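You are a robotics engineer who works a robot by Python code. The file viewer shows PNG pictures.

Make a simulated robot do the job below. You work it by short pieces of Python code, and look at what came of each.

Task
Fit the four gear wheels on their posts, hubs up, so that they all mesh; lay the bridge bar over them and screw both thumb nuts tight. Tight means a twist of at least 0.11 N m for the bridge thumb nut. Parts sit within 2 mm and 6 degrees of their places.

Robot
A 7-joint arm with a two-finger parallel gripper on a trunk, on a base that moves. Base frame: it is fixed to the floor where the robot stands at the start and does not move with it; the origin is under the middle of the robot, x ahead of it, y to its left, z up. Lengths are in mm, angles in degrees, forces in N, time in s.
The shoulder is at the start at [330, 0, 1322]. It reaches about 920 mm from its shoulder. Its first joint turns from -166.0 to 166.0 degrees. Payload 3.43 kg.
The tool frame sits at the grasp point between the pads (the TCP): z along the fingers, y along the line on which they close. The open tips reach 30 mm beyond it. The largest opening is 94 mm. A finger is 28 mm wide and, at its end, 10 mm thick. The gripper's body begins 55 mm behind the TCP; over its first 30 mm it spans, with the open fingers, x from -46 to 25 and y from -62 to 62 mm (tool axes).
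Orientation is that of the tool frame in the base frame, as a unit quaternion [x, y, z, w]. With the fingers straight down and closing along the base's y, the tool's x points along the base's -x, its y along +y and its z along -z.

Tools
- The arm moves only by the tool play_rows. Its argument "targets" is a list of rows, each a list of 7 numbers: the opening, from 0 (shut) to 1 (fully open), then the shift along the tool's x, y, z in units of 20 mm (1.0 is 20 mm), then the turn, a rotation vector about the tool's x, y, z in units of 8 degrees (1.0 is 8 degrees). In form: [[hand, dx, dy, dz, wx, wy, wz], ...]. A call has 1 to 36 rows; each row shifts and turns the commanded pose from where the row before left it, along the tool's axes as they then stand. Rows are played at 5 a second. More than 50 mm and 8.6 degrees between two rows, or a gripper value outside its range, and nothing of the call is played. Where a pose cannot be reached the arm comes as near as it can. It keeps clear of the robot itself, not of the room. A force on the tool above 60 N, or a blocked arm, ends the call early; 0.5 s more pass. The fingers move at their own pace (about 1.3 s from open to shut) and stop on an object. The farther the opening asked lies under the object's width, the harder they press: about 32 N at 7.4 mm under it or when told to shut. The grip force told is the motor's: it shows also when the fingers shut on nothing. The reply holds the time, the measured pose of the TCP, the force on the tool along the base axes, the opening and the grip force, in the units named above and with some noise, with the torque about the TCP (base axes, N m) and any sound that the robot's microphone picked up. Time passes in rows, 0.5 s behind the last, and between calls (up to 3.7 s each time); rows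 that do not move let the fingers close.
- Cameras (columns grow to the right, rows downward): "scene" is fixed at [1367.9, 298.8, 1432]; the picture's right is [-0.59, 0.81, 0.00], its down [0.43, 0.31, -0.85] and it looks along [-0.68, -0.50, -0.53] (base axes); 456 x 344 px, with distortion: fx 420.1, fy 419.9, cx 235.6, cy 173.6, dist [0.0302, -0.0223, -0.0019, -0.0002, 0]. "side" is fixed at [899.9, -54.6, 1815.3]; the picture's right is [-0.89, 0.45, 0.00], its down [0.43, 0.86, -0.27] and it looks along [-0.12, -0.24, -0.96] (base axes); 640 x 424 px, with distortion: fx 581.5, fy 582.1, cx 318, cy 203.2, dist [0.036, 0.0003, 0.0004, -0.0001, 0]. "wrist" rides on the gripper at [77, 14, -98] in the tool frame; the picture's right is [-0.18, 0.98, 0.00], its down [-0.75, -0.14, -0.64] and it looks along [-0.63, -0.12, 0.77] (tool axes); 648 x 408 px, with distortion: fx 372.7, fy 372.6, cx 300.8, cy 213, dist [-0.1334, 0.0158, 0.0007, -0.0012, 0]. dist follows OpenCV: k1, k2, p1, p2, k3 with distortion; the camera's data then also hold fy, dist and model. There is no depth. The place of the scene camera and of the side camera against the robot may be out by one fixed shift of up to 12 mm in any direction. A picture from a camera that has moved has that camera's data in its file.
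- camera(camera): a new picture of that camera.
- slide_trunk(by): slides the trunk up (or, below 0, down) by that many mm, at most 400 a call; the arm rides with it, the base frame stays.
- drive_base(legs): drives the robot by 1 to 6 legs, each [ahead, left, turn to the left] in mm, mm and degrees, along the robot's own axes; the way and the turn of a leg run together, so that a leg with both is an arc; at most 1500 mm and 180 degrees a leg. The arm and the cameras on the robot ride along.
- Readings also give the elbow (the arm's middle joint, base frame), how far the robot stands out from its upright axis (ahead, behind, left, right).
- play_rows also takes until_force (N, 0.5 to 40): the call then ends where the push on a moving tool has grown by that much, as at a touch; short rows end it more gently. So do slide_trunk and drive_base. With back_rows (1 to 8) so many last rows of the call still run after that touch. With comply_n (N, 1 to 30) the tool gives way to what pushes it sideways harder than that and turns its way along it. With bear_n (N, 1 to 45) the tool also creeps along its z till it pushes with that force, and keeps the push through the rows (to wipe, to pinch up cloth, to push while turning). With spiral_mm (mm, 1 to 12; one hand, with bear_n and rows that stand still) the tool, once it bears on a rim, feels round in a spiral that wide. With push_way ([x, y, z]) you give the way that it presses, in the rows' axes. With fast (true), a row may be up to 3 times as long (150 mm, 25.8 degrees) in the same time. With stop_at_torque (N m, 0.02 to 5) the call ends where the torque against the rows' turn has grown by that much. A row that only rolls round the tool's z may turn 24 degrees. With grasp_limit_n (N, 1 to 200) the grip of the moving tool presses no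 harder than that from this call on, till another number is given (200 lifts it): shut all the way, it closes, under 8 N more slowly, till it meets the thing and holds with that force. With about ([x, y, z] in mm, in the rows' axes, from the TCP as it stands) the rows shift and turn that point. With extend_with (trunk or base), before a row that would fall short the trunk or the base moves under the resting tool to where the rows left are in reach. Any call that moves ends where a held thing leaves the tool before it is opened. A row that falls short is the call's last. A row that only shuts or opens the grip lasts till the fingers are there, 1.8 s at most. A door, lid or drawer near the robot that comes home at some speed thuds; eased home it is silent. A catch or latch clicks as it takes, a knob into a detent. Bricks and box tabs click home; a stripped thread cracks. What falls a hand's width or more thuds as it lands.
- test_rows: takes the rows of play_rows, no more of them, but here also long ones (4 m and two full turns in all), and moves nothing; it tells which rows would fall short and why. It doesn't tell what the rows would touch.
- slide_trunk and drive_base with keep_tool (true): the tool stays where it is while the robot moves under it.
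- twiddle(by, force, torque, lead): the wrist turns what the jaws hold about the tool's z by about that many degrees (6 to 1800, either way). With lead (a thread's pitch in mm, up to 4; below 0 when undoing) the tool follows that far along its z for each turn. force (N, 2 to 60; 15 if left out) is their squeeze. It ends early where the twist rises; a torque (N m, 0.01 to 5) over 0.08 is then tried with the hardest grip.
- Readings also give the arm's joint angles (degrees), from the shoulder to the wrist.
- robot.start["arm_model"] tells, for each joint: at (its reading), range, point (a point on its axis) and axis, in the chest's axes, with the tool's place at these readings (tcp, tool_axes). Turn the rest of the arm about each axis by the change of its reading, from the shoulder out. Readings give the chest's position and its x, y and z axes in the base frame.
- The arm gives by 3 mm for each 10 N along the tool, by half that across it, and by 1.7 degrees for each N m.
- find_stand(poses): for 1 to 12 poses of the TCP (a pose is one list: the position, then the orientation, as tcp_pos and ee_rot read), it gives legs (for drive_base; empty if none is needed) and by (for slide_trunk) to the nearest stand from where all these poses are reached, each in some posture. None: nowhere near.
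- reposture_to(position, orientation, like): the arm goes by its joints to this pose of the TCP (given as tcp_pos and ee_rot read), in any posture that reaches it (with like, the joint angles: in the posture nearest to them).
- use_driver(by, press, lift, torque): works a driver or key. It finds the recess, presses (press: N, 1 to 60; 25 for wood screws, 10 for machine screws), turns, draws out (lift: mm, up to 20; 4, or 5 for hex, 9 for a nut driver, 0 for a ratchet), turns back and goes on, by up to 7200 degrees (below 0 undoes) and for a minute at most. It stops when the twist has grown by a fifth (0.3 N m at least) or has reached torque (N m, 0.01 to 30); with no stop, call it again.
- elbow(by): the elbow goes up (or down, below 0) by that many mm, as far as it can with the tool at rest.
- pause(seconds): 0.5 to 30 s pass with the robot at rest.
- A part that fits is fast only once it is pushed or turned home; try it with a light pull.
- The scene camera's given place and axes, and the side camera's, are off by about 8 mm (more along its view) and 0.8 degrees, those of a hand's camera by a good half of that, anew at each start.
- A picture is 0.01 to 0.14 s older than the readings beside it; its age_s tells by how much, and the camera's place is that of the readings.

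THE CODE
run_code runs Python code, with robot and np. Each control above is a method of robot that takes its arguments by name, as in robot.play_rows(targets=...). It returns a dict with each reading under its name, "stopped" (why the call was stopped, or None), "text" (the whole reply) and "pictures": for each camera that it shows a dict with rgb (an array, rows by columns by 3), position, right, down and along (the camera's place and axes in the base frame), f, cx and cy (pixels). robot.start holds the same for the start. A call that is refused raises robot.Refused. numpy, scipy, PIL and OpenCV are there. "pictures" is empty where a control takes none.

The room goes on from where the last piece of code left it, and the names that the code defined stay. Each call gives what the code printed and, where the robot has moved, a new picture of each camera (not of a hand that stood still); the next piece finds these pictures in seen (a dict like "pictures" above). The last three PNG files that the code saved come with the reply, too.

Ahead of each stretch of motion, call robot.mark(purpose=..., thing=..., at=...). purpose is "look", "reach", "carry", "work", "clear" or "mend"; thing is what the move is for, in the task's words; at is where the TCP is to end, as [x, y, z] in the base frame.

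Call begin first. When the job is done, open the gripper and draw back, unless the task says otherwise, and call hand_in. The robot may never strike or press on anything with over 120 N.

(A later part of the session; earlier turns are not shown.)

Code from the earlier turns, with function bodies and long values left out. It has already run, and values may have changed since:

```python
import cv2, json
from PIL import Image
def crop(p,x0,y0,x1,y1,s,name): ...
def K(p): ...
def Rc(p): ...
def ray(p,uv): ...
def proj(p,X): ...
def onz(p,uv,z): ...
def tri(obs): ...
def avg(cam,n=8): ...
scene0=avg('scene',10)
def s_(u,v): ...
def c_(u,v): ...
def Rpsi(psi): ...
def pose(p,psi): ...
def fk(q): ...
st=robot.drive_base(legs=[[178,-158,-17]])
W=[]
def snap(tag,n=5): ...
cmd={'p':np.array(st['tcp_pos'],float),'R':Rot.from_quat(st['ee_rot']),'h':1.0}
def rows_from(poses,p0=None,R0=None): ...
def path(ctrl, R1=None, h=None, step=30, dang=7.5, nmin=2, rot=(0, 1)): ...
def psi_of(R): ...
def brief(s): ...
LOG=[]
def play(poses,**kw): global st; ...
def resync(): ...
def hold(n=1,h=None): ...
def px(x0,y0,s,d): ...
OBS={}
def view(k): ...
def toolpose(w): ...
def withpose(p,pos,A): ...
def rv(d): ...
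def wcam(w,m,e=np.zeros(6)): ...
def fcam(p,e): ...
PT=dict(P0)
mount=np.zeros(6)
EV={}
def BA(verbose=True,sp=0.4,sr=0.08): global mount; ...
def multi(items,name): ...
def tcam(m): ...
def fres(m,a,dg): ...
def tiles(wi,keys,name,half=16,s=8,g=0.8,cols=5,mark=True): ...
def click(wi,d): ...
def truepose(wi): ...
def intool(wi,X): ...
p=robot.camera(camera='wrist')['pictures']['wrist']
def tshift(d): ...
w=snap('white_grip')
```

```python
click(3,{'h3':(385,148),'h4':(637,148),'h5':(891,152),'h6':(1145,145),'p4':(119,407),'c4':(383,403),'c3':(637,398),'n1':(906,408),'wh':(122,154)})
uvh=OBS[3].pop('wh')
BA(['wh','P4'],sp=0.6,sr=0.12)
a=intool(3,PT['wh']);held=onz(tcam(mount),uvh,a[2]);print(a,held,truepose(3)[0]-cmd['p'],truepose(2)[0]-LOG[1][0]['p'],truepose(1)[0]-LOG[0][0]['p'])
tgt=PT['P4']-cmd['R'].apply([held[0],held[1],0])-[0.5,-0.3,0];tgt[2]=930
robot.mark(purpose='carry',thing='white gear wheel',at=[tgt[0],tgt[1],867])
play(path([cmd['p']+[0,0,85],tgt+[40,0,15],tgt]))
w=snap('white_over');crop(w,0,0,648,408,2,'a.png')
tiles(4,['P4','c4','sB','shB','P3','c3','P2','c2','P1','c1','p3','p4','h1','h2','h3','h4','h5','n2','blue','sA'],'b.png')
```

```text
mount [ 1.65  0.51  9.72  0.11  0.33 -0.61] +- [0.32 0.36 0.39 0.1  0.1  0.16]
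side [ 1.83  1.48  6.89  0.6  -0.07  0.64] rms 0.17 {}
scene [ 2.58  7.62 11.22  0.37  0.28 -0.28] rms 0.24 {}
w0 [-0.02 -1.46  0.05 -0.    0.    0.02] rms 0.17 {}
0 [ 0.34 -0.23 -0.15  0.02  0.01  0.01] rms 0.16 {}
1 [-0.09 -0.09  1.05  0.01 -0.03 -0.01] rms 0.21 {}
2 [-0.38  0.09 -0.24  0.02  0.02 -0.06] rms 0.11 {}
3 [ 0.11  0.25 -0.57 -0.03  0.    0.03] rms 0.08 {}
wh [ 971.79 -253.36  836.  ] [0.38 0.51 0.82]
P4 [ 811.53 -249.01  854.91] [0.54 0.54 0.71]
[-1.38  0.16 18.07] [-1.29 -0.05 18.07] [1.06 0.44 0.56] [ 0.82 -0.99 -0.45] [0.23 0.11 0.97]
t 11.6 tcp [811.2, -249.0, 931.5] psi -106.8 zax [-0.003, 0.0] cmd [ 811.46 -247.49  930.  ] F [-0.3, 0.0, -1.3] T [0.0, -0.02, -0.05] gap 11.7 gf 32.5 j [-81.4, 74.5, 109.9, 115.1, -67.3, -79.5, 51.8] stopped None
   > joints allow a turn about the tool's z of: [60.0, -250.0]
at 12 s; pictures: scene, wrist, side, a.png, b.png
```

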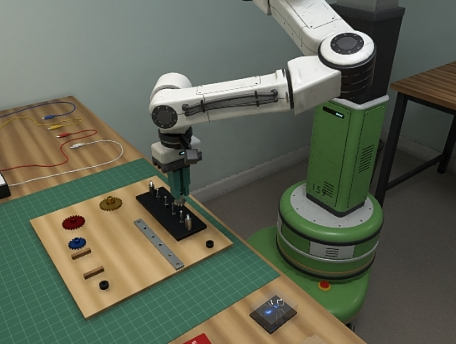

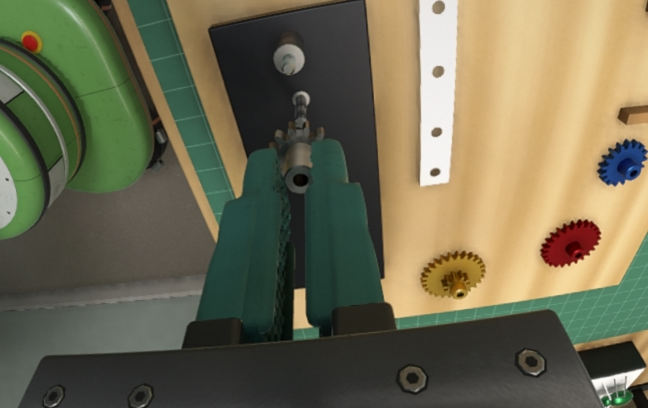

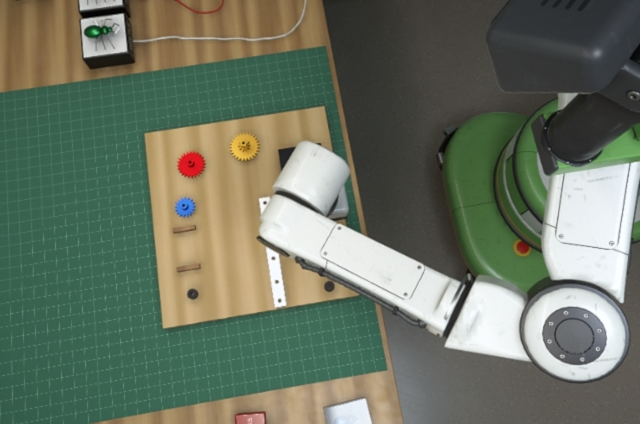

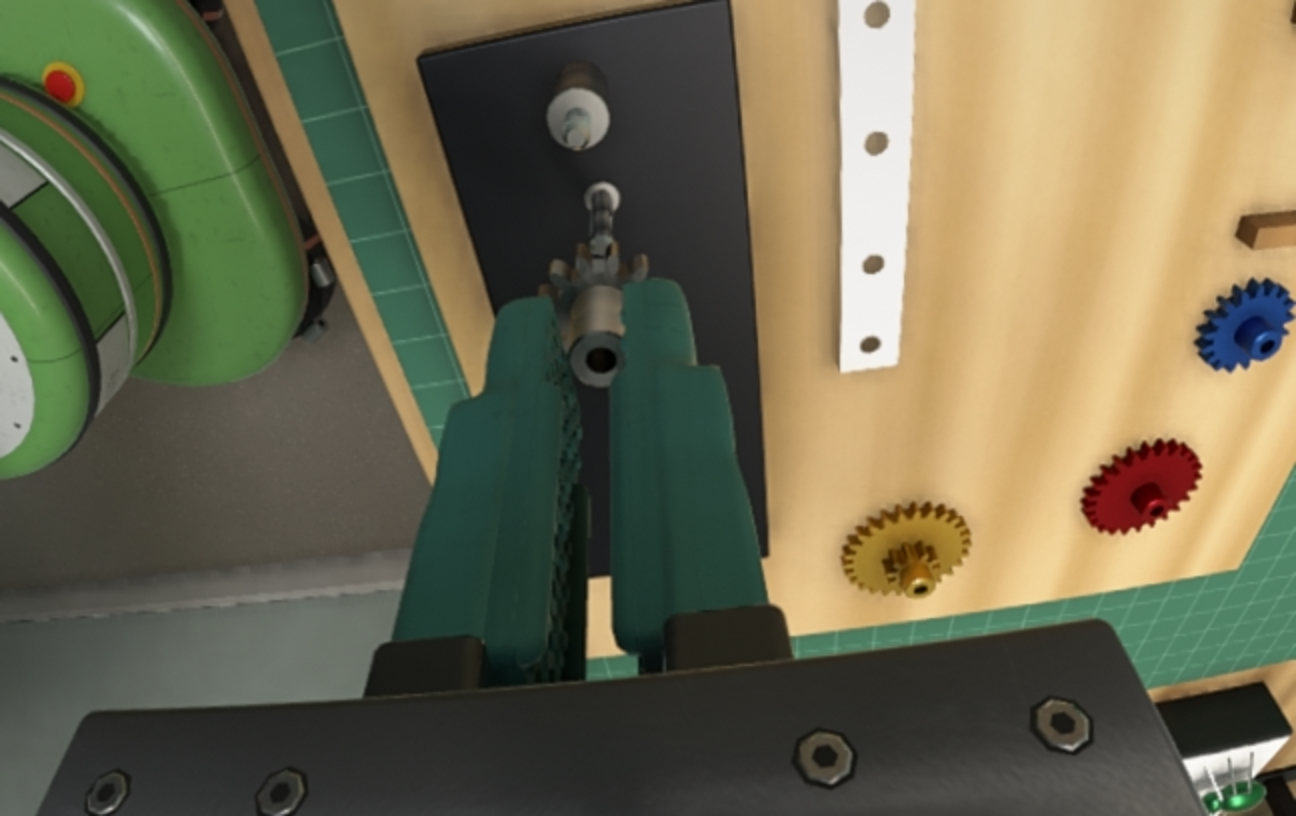

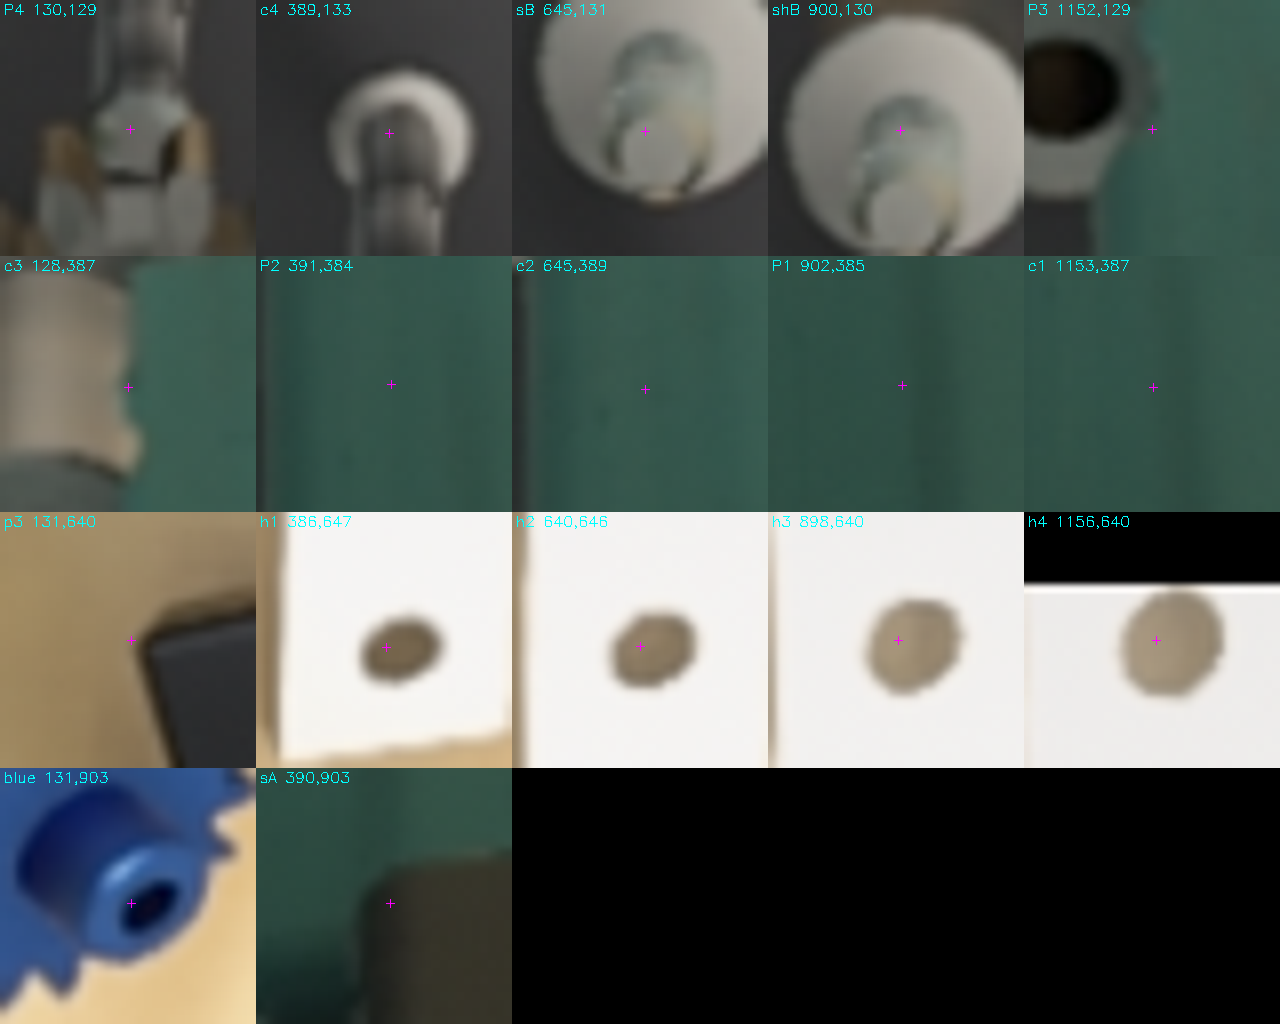

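```python
w5=avg('wrist',5)
multi([(W[3],(260,100,340,220),6,.6),(W[4],(260,100,340,220),6,.6),(w5,(260,100,340,220),6,.6)],'a.png')
sc1=avg('scene',8)
multi([(sc1,(150,160,210,235),16,.6)],'b.png')
```

```text
at 12 s; pictures: a.png, b.png
```

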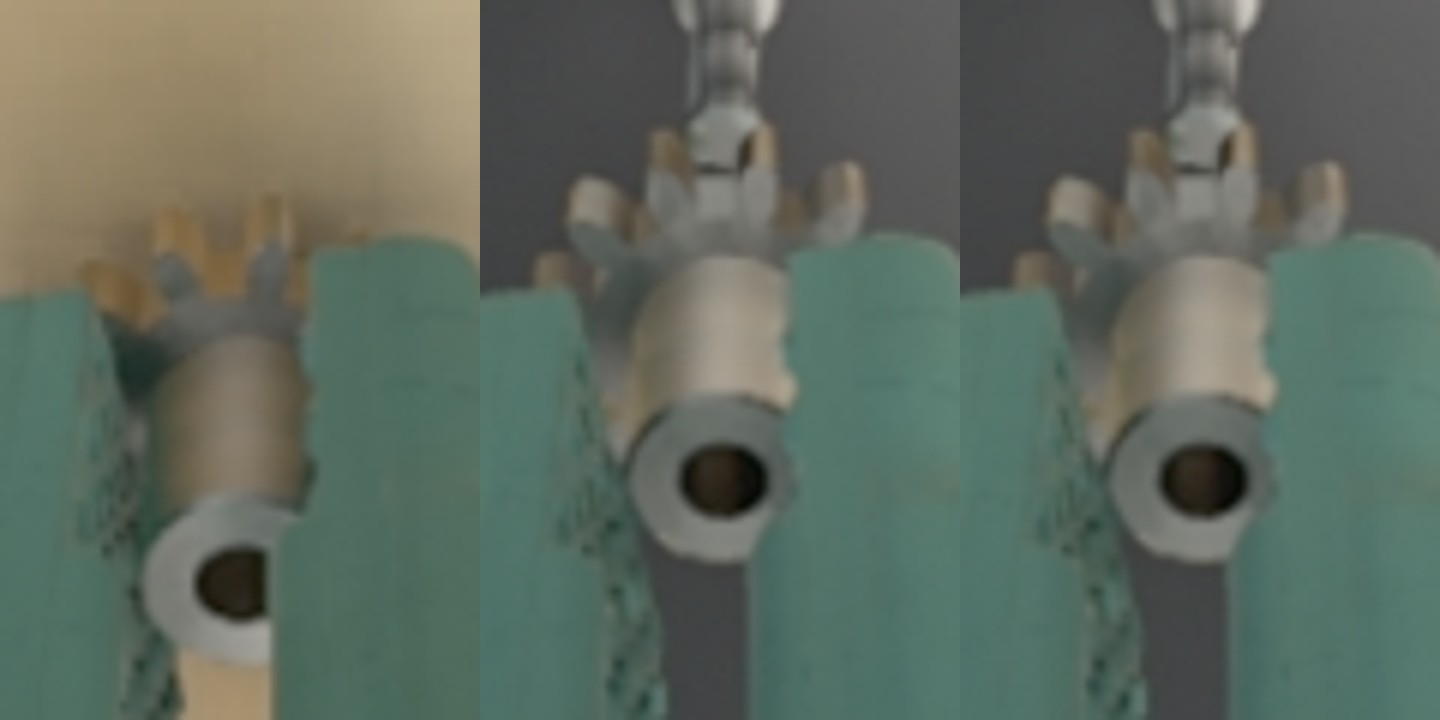

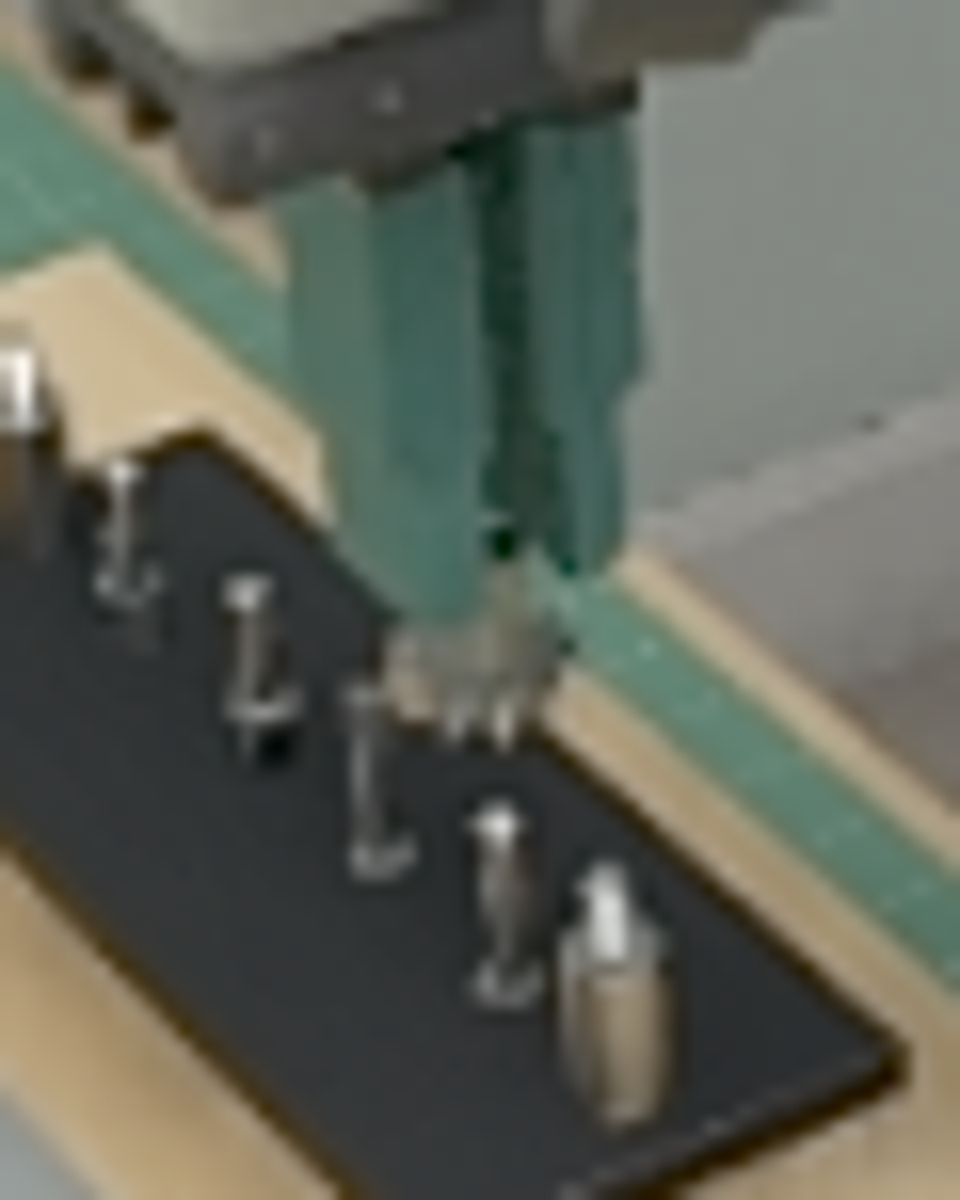

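```python
click(4,{'P4':(140,140),'c4':(401,137),'sB':(656,152),'shB':(911,137),'p3':(139,644),'h1':(401,650),'h2':(654,650),'h3':(914,646),'h4':(1172,643),'blue':(149,906)})
tiles(4,['yel','red','p1','b1'],'b.png')
BA(['wh','P4','c4','sB','shB'],sp=0.6,sr=0.12)
print('true-cmd',truepose(4)[0]-cmd['p'],'P4 in tool',intool(4,PT['P4']),intool(4,PT['c4']))
uv2=np.array([260+(724-480+.5)/6-.5,100+(481+.5)/6-.5])
X,e=tri([(wcam(W[4],mount,EV[4]),uv2),(fcam(scene0,EV['scene']),(180.9,193.4))]);print(intool(4,X),e)
for z in(18,22,26,28,30):print(z,onz(tcam(mount),uv2,z))
def gearpts(N,m=2.0,ph=0):
    # outline of an involute-like gear
    rp=N*m/2;ra=rp+m;rf=rp-1.25*m;o=[]
    for i in range(N):
        a=np.radians(ph)+2*np.pi*i/N
        for r,hw in[(rf,-1.5),(rp-1,-1.6),(rp,-1.4),(ra,-.45),(ra,.45),(rp,1.4),(rp-1,1.6),(rf,1.5)]:o.append([r*np.cos(a+hw/r),r*np.sin(a+hw/r),0])
    return np.array(o)
def circ(r,n=40): a=np.linspace(0,2*np.pi,n,endpoint=False);return np.c_[r*np.cos(a),r*np.sin(a),0*a]
def overlay(p,cam,curves,box,s,g=.6):
    im=np.array(Image.fromarray(np.clip(255*(np.asarray(p['rgb'])/255.)**g,0,255).astype(np.uint8)).crop(box).resize(((box[2]-box[0])*s,(box[3]-box[1])*s),Image.BICUBIC))
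    for c in curves:
        q=((proj(cam,c)-box[:2]+.5)*s-.5);cv2.polylines(im,[np.round(q*16).astype(np.int32)],True,(255,0,255),1,cv2.LINE_AA,4)
    return im
ims=[]
for wi,uv,z in[(3,uvh,18.07),(4,uv2,28)]:
    h=onz(tcam(mount),uv,z)
    ims.append(overlay(W[wi],tcam(mount),[circ(3)+h,circ(6.3)+h,gearpts(12,ph=15)+h+[0,0,18],gearpts(12,ph=15)+h+[0,0,24]],(260,110,340,220),9))
Image.fromarray(np.hstack(ims)).save('a.png')
```

```text
mount [ 1.74  0.55  9.79  0.16  0.29 -0.65] +- [0.32 0.33 0.38 0.09 0.09 0.15]
side [ 1.69  1.06  6.67  0.61 -0.07  0.71] rms 0.17 {}
scene [ 1.86  7.69 11.27  0.38  0.29 -0.21] rms 0.24 {}
w0 [-0.36 -1.86  0.02  0.01  0.02  0.04] rms 0.17 {}
0 [ 0.39 -0.3  -0.11  0.04  0.01  0.05] rms 0.18 {}
1 [ 0.04 -0.2   1.26  0.04 -0.04  0.01] rms 0.24 {}
2 [-0.32  0.01 -0.03  0.03  0.01 -0.05] rms 0.11 {}
3 [ 0.15  0.17 -0.34 -0.01 -0.01  0.05] rms 0.07 {}
4 [-0.26  0.36 -0.52 -0.06  0.09 -0.07] rms 0.24 {'sB': [-0.0, -0.8]}
wh [ 971.89 -253.34  836.38] [0.35 0.49 0.77]
P4 [ 811.67 -249.21  855.33] [0.45 0.46 0.65]
c4 [ 811.68 -249.2   826.18] [0.45 0.46 0.7 ]
sB [ 820.07 -220.76  862.42] [0.45 0.44 0.71]
shB [ 820.08 -220.75  850.32] [0.45 0.44 0.73]
true-cmd [ 0.49 -0.99  1.57] P4 in tool [-0.63  0.01 76.24] [ -0.56   0.04 105.39]
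[ 2.49 -0.41 25.19] [np.float64(1.4856322296508528), np.float64(1.4856322296509317)]
18 [ 6.05  1.43 18.  ]
22 [ 3.34  0.93 22.  ]
26 [ 0.62  0.42 26.  ]
28 [-0.73  0.17 28.  ]
30 [-2.09 -0.08 30.  ]
at 12 s; pictures: b.png, a.png
```

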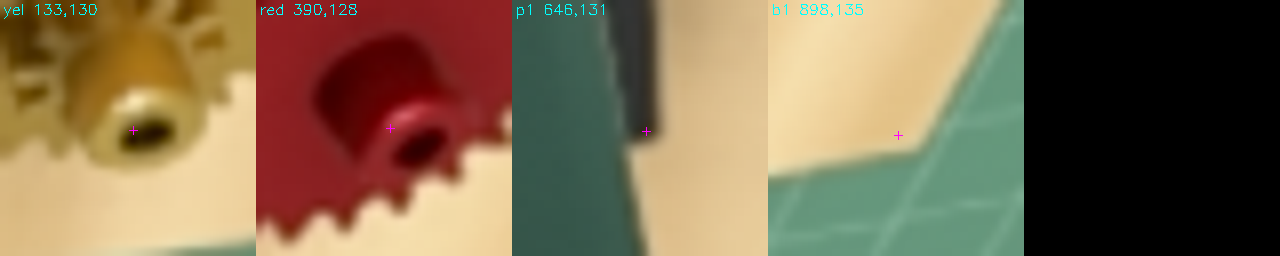

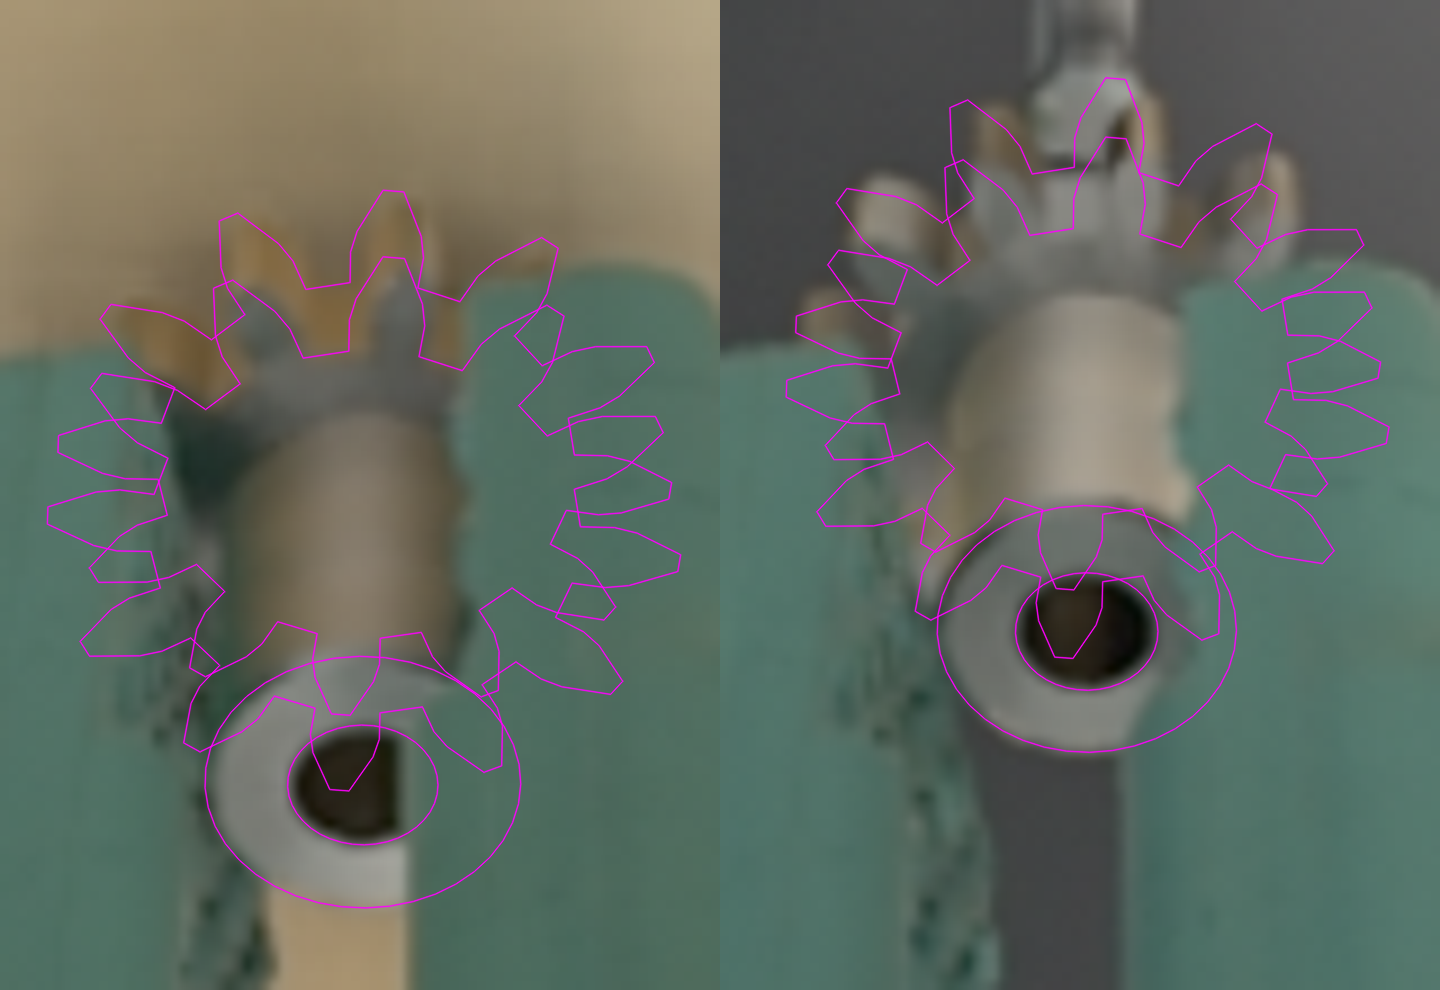

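```python
click(4,{'yel':(147,135),'red':(420,147),'p1':(661,140),'b1':(921,149)})
BA(['yel','red','blue','P4'],sp=0.6,sr=0.12)
t,M=truepose(4);ims=[];c=fcam(scene0,EV['scene'])
sc1=avg('scene',16)
for z in(None,22,29):
    if z is None: ims.append(overlay(sc1,c,[circ(2.5)+PT['P4']],(166,184,196,218),16));continue
    h=onz(tcam(mount),uv2,z)
    cs=[circ(3)+h,circ(13.7)+h+[0,0,18],circ(13.7)+h+[0,0,24]]+[np.array([[13.5,s*6.3,30],[-13.5,s*6.3,30],[-13.5,s*16,30],[13.5,s*16,30]]) for s in(1,-1)]
    ims.append(overlay(sc1,c,[t+x@M.T for x in cs],(166,184,196,218),16))
Image.fromarray(np.hstack(ims)).save('a.png')
print(intool(4,PT['P4']))
```

```text
mount [ 1.55  0.69  9.73  0.2   0.37 -0.62] +- [0.3  0.32 0.38 0.09 0.09 0.14]
side [ 0.26  4.49  6.2   0.42 -0.14  0.72] rms 0.16 {}
scene [ 0.82  9.07 11.63  0.31  0.21 -0.17] rms 0.26 {}
w0 [ 0.1  -1.72 -0.01  0.03  0.02  0.05] rms 0.18 {}
0 [ 0.45 -0.26 -0.04  0.07 -0.03  0.05] rms 0.18 {}
1 [ 0.04 -0.25  1.26  0.03 -0.04  0.02] rms 0.24 {}
2 [-0.35  0.06 -0.08  0.01  0.02 -0.04] rms 0.11 {}
3 [ 0.13  0.22 -0.4  -0.02 -0.    0.05] rms 0.08 {}
4 [-0.26  0.25 -0.45  0.02  0.12 -0.1 ] rms 0.24 {'sB': [-0.1, -0.9]}
yel [ 855.88 -448.83  836.06] [0.7  0.96 0.85]
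red [ 957.34 -460.32  827.35] [0.75 1.15 0.97]
blue [ 997.95 -390.49  827.9 ] [0.57 0.85 0.85]
P4 [ 811.58 -249.15  855.3 ] [0.45 0.46 0.65]
[-0.58 -0.06 76.34]
at 12 s; pictures: a.png
```

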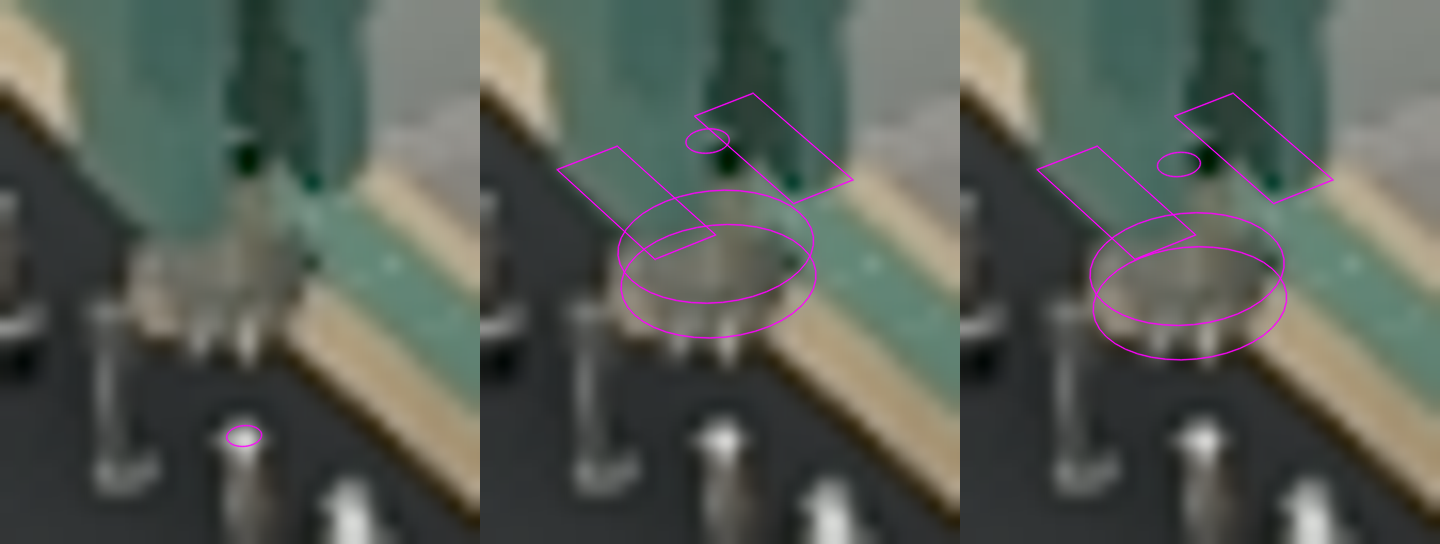

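```python
robot.mark(purpose='carry',thing='white gear wheel',at=[812,-248,878])
a=tshift([0.6,0,14]);b=tshift([0.6,0,53])
ps=[(tshift([0.4,0,6]),cmd['R'],0),(a,cmd['R'],0)]+[(a+(b-a)*i/13,cmd['R'],0) for i in range(1,14)]
play(ps,until_force=2.5)
w=snap('white_in');crop(w,150,20,450,280,4,'a.png')
```

```text
t 15.2 tcp [810.8, -249.6, 883.6] psi -106.8 zax [-0.006, 0.001] cmd [ 811.63 -246.92  877.  ] F [-2.1, 2.0, -1.3] T [0.05, 0.07, 0.0] gap 11.7 gf 31.9 j [-81.0, 70.7, 113.8, 110.4, -63.0, -76.3, 53.6] stopped stopped in row 15: the force on the tool changed by as much as was asked; the commanded pose now lies on the row's line, as far along as the tool got
   > joints allow a turn about the tool's z of: [90.0, -260.0]
   > stopped in row 15: the force on the tool changed by as much as was asked; the commanded pose now lies on the row's line, as far along as the tool got
at 15 s; pictures: scene, wrist, side, a.png
```

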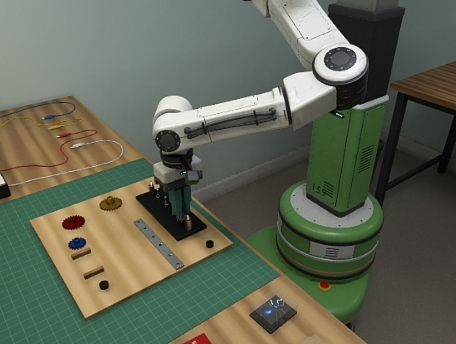

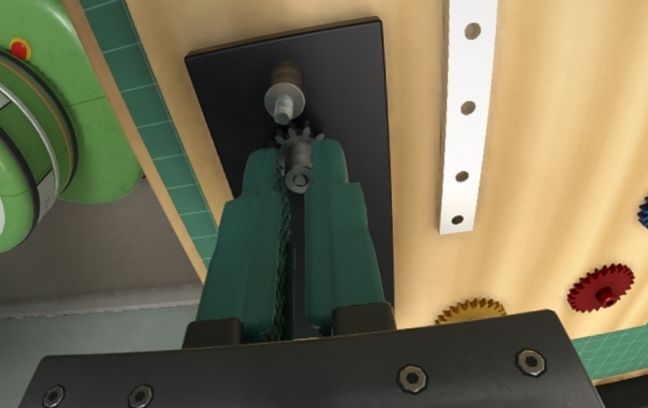

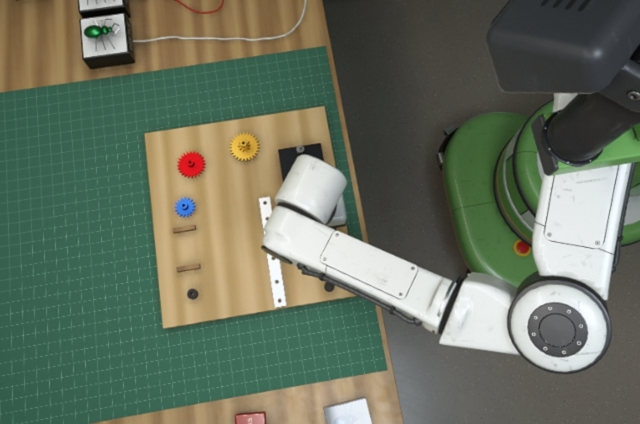

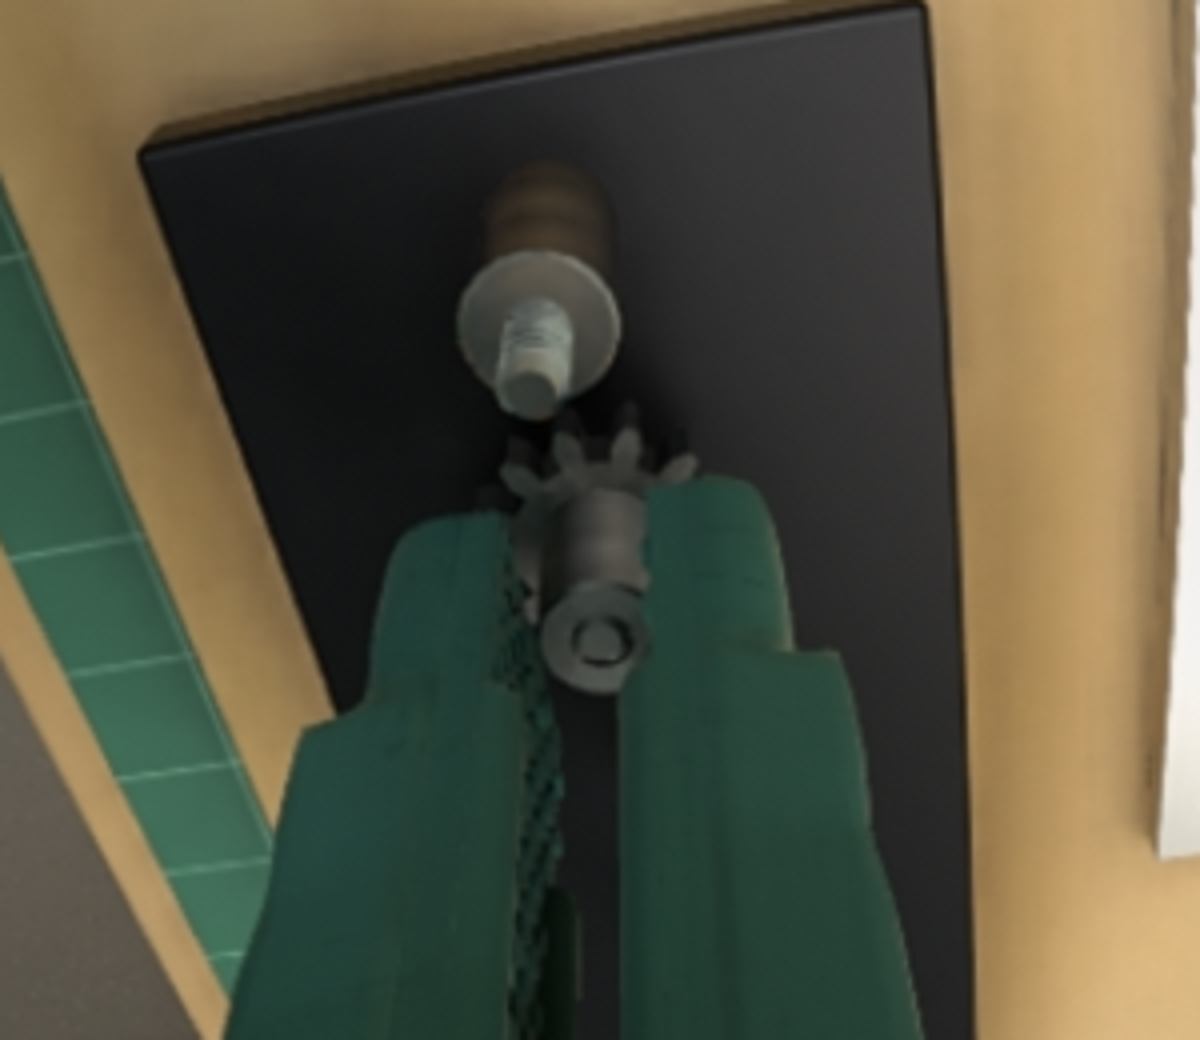

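```python
cmd['p'][2]=882.2
play(path([cmd['p']+[-0.25,0.25,-6.5]],step=2.5),until_force=4)
w=snap('white_seat');crop(w,150,20,450,280,4,'a.png')
tiles(5,['P4','sB','shB','p3','p4','h1','h2','h3','h4','red'],'b.png')
```

```text
t 16.3 tcp [810.4, -249.1, 878.3] psi -106.8 zax [-0.006, 0.001] cmd [ 811.38 -246.67  875.7 ] F [-3.2, 0.8, 0.6] T [0.06, 0.13, 0.0] gap 11.7 gf 32.0 j [-81.0, 70.2, 114.3, 109.8, -62.5, -75.8, 53.8] stopped None
   > joints allow a turn about the tool's z of: [100.0, -270.0]
at 16 s; pictures: scene, wrist, side, a.png, b.png
```

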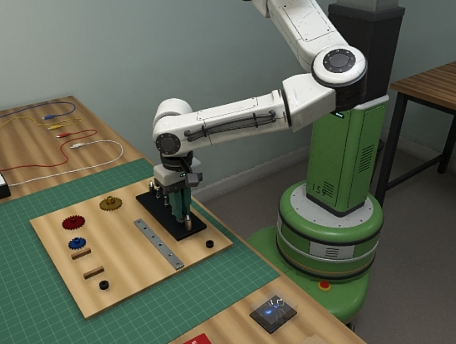

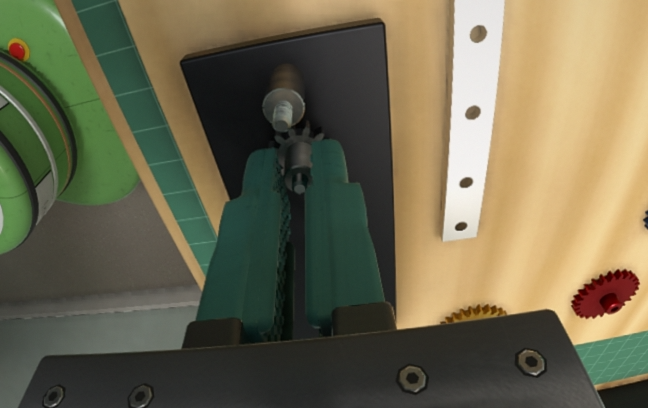

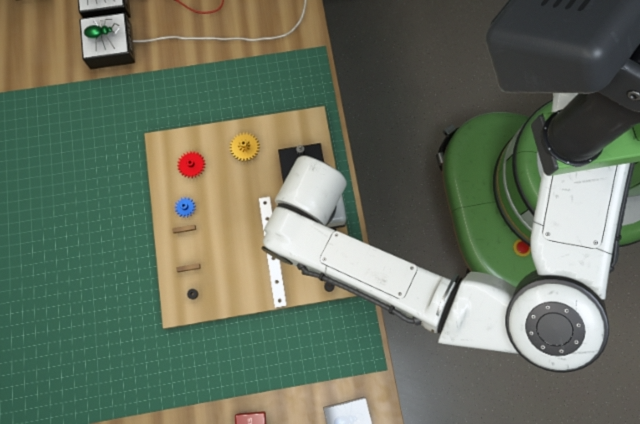

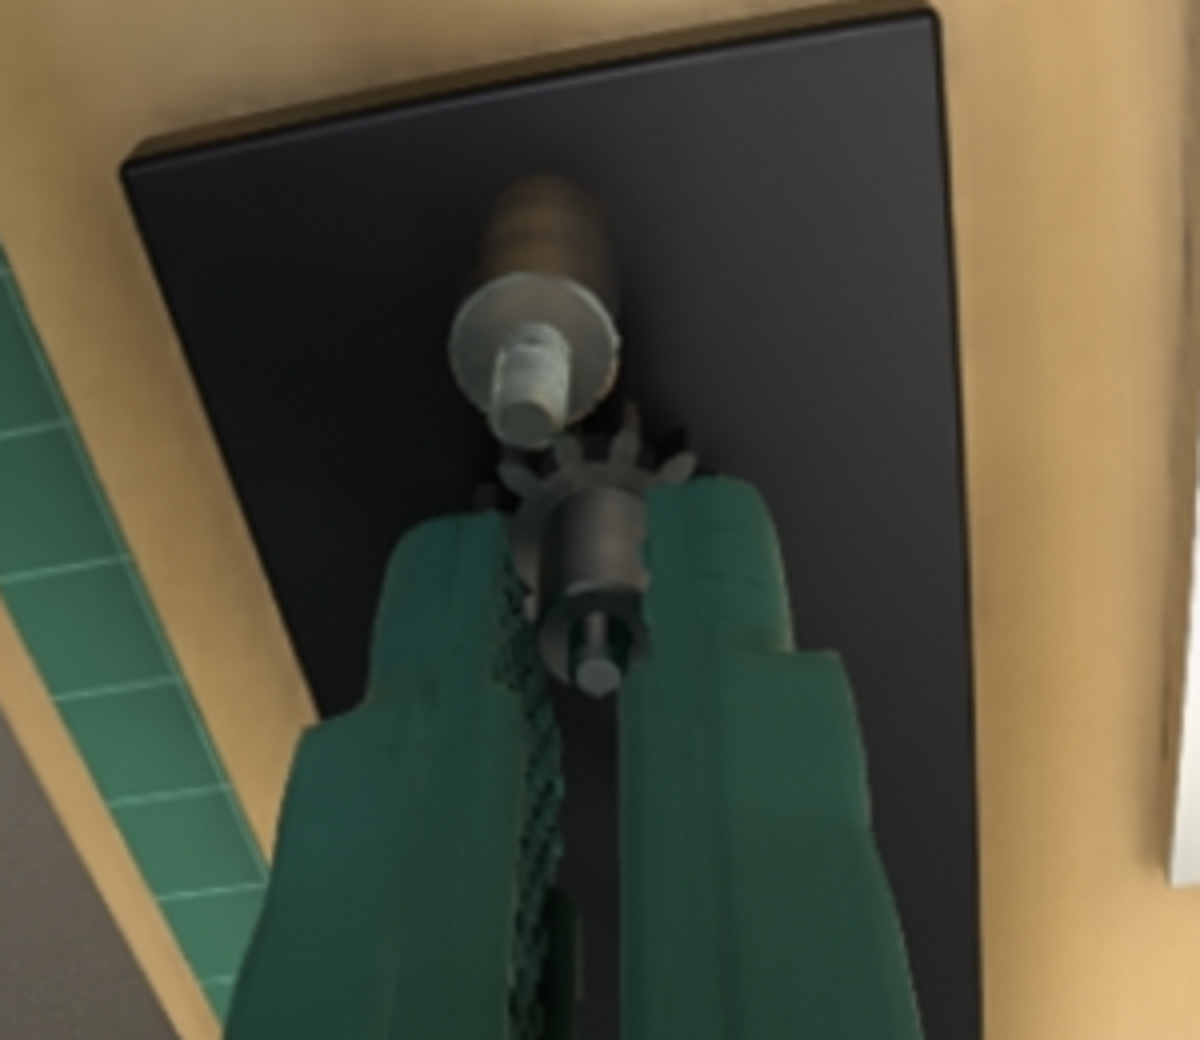

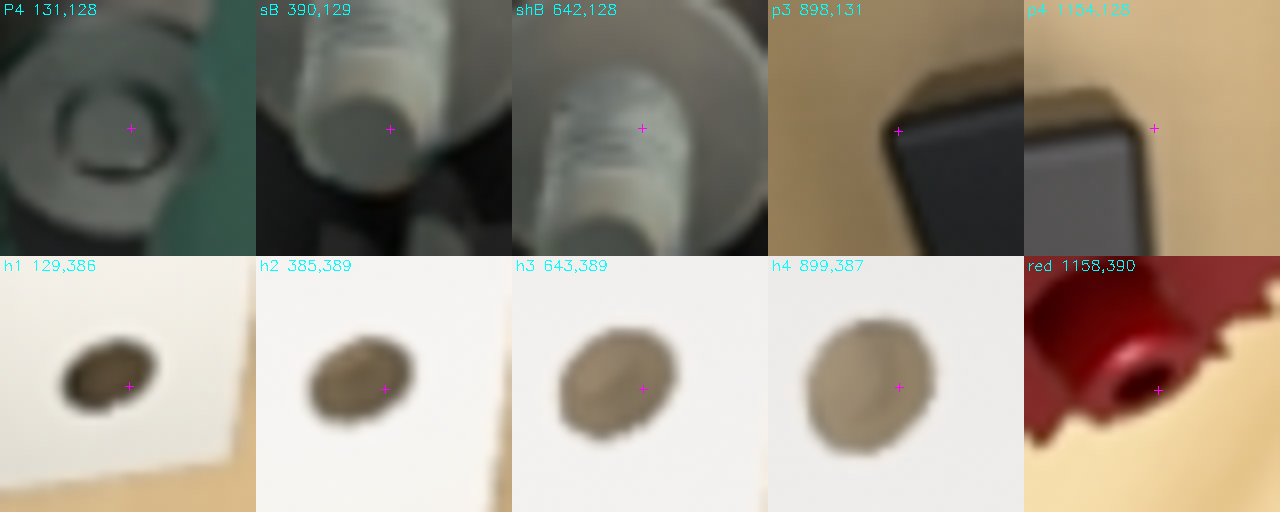

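```python
click(5,{'P4':(112,130),'sB':(366,141),'p3':(883,127),'p4':(1137,124),'h1':(109,376),'h2':(361,381),'h3':(617,383),'h4':(870,386),'red':(1143,386)})
OBS[5].update(px(150,20,4,{'shB':(539,328)}))
OBS[6]=px(150,20,4,{'shB':(534,352),'sB':(523,422),'P4':(598,677),'p3':(120,168),'p4':(937,11)})
BA(['yel','P4','P3','sB','shB'],sp=0.6,sr=0.12)
print(truepose(6)[0]-cmd['p'],intool(6,PT['P4']))
robot.mark(purpose='clear',thing='white gear wheel',at=[811,-249,915])
play(hold(1,h=0.32))
off=np.array([0.5,-0.8,1.5])
tgt=PT['yel']+[0,0,42]-off
robot.mark(purpose='reach',thing='yellow gear wheel',at=list(PT['yel']+[0,0,22]))
play(path([cmd['p']+[0,0,70],cmd['p']+[20,-40,60],tgt+[0,0,50],tgt]))
w=snap('yel_near');crop(w,0,0,648,408,2,'a.png')
tiles(7,['yel','red','blue','P1','c1','P2','c2','sA','shA','p1','p2','h1','h2','b1','b2'],'b.png')
```

```text
mount [ 1.65  0.79  9.7   0.21  0.34 -0.57] +- [0.29 0.3  0.38 0.09 0.08 0.13]
side [ 0.23  4.85  7.46  0.42 -0.14  0.67] rms 0.16 {}
scene [ 2.1   9.61 12.04  0.29  0.24 -0.23] rms 0.26 {}
w0 [-0.09 -1.19 -0.05  0.04  0.04  0.05] rms 0.22 {}
0 [ 0.13 -0.19  0.13  0.09  0.01  0.05] rms 0.18 {}
1 [-0.13 -0.21  1.33  0.05 -0.03  0.01] rms 0.33 {'sB': [-0.1, 1.3]}
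2 [-0.46  0.06 -0.15  0.02  0.04 -0.05] rms 0.13 {}
3 [-0.02  0.24 -0.5  -0.02  0.01  0.05] rms 0.09 {}
4 [-0.79  0.36 -0.53  0.01  0.1  -0.09] rms 0.19 {}
5 [ 0.46 -0.02  0.54 -0.15 -0.06 -0.  ] rms 0.24 {}
6 [ 0.81 -0.23 -0.46  0.05  0.06 -0.01] rms 0.22 {}
yel [ 855.31 -449.08  835.94] [0.62 0.91 0.8 ]
P4 [ 811.07 -249.14  855.29] [0.38 0.39 0.59]
P3 [ 800.39 -285.54  855.27] [0.42 0.44 0.59]
sB [ 819.49 -220.72  862.71] [0.38 0.37 0.64]
shB [ 819.52 -220.7   849.95] [0.38 0.37 0.67]
[ 0.21 -1.96  1.98] [-0.69 -0.18 22.38]
t 17.1 tcp [811.6, -249.7, 877.9] psi -106.7 zax [0.001, -0.004] cmd [ 811.38 -246.67  875.7 ] F [0.2, 0.0, -0.7] T [-0.01, 0.01, -0.01] gap 30.0 gf 0.1 j [-81.2, 70.1, 114.2, 109.8, -62.4, -75.4, 54.0] stopped None
   > mean force: [-0.95, 0.82, 0.68]
   > joints allow a turn about the tool's z of: [100.0, -270.0]
t 19.6 tcp [854.8, -451.5, 877.3] psi -106.7 zax [-0.0, -0.003] cmd [ 854.81 -448.28  876.44] F [0.0, -0.5, 0.1] T [-0.03, -0.02, 0.02] gap 30.0 gf 0.0 j [-47.7, 63.1, 102.0, 95.4, -61.9, -81.6, 37.8] stopped None
   > joints allow a turn about the tool's z of: [140.0, -250.0]
at 20 s; pictures: scene, wrist, side, a.png, b.png
```

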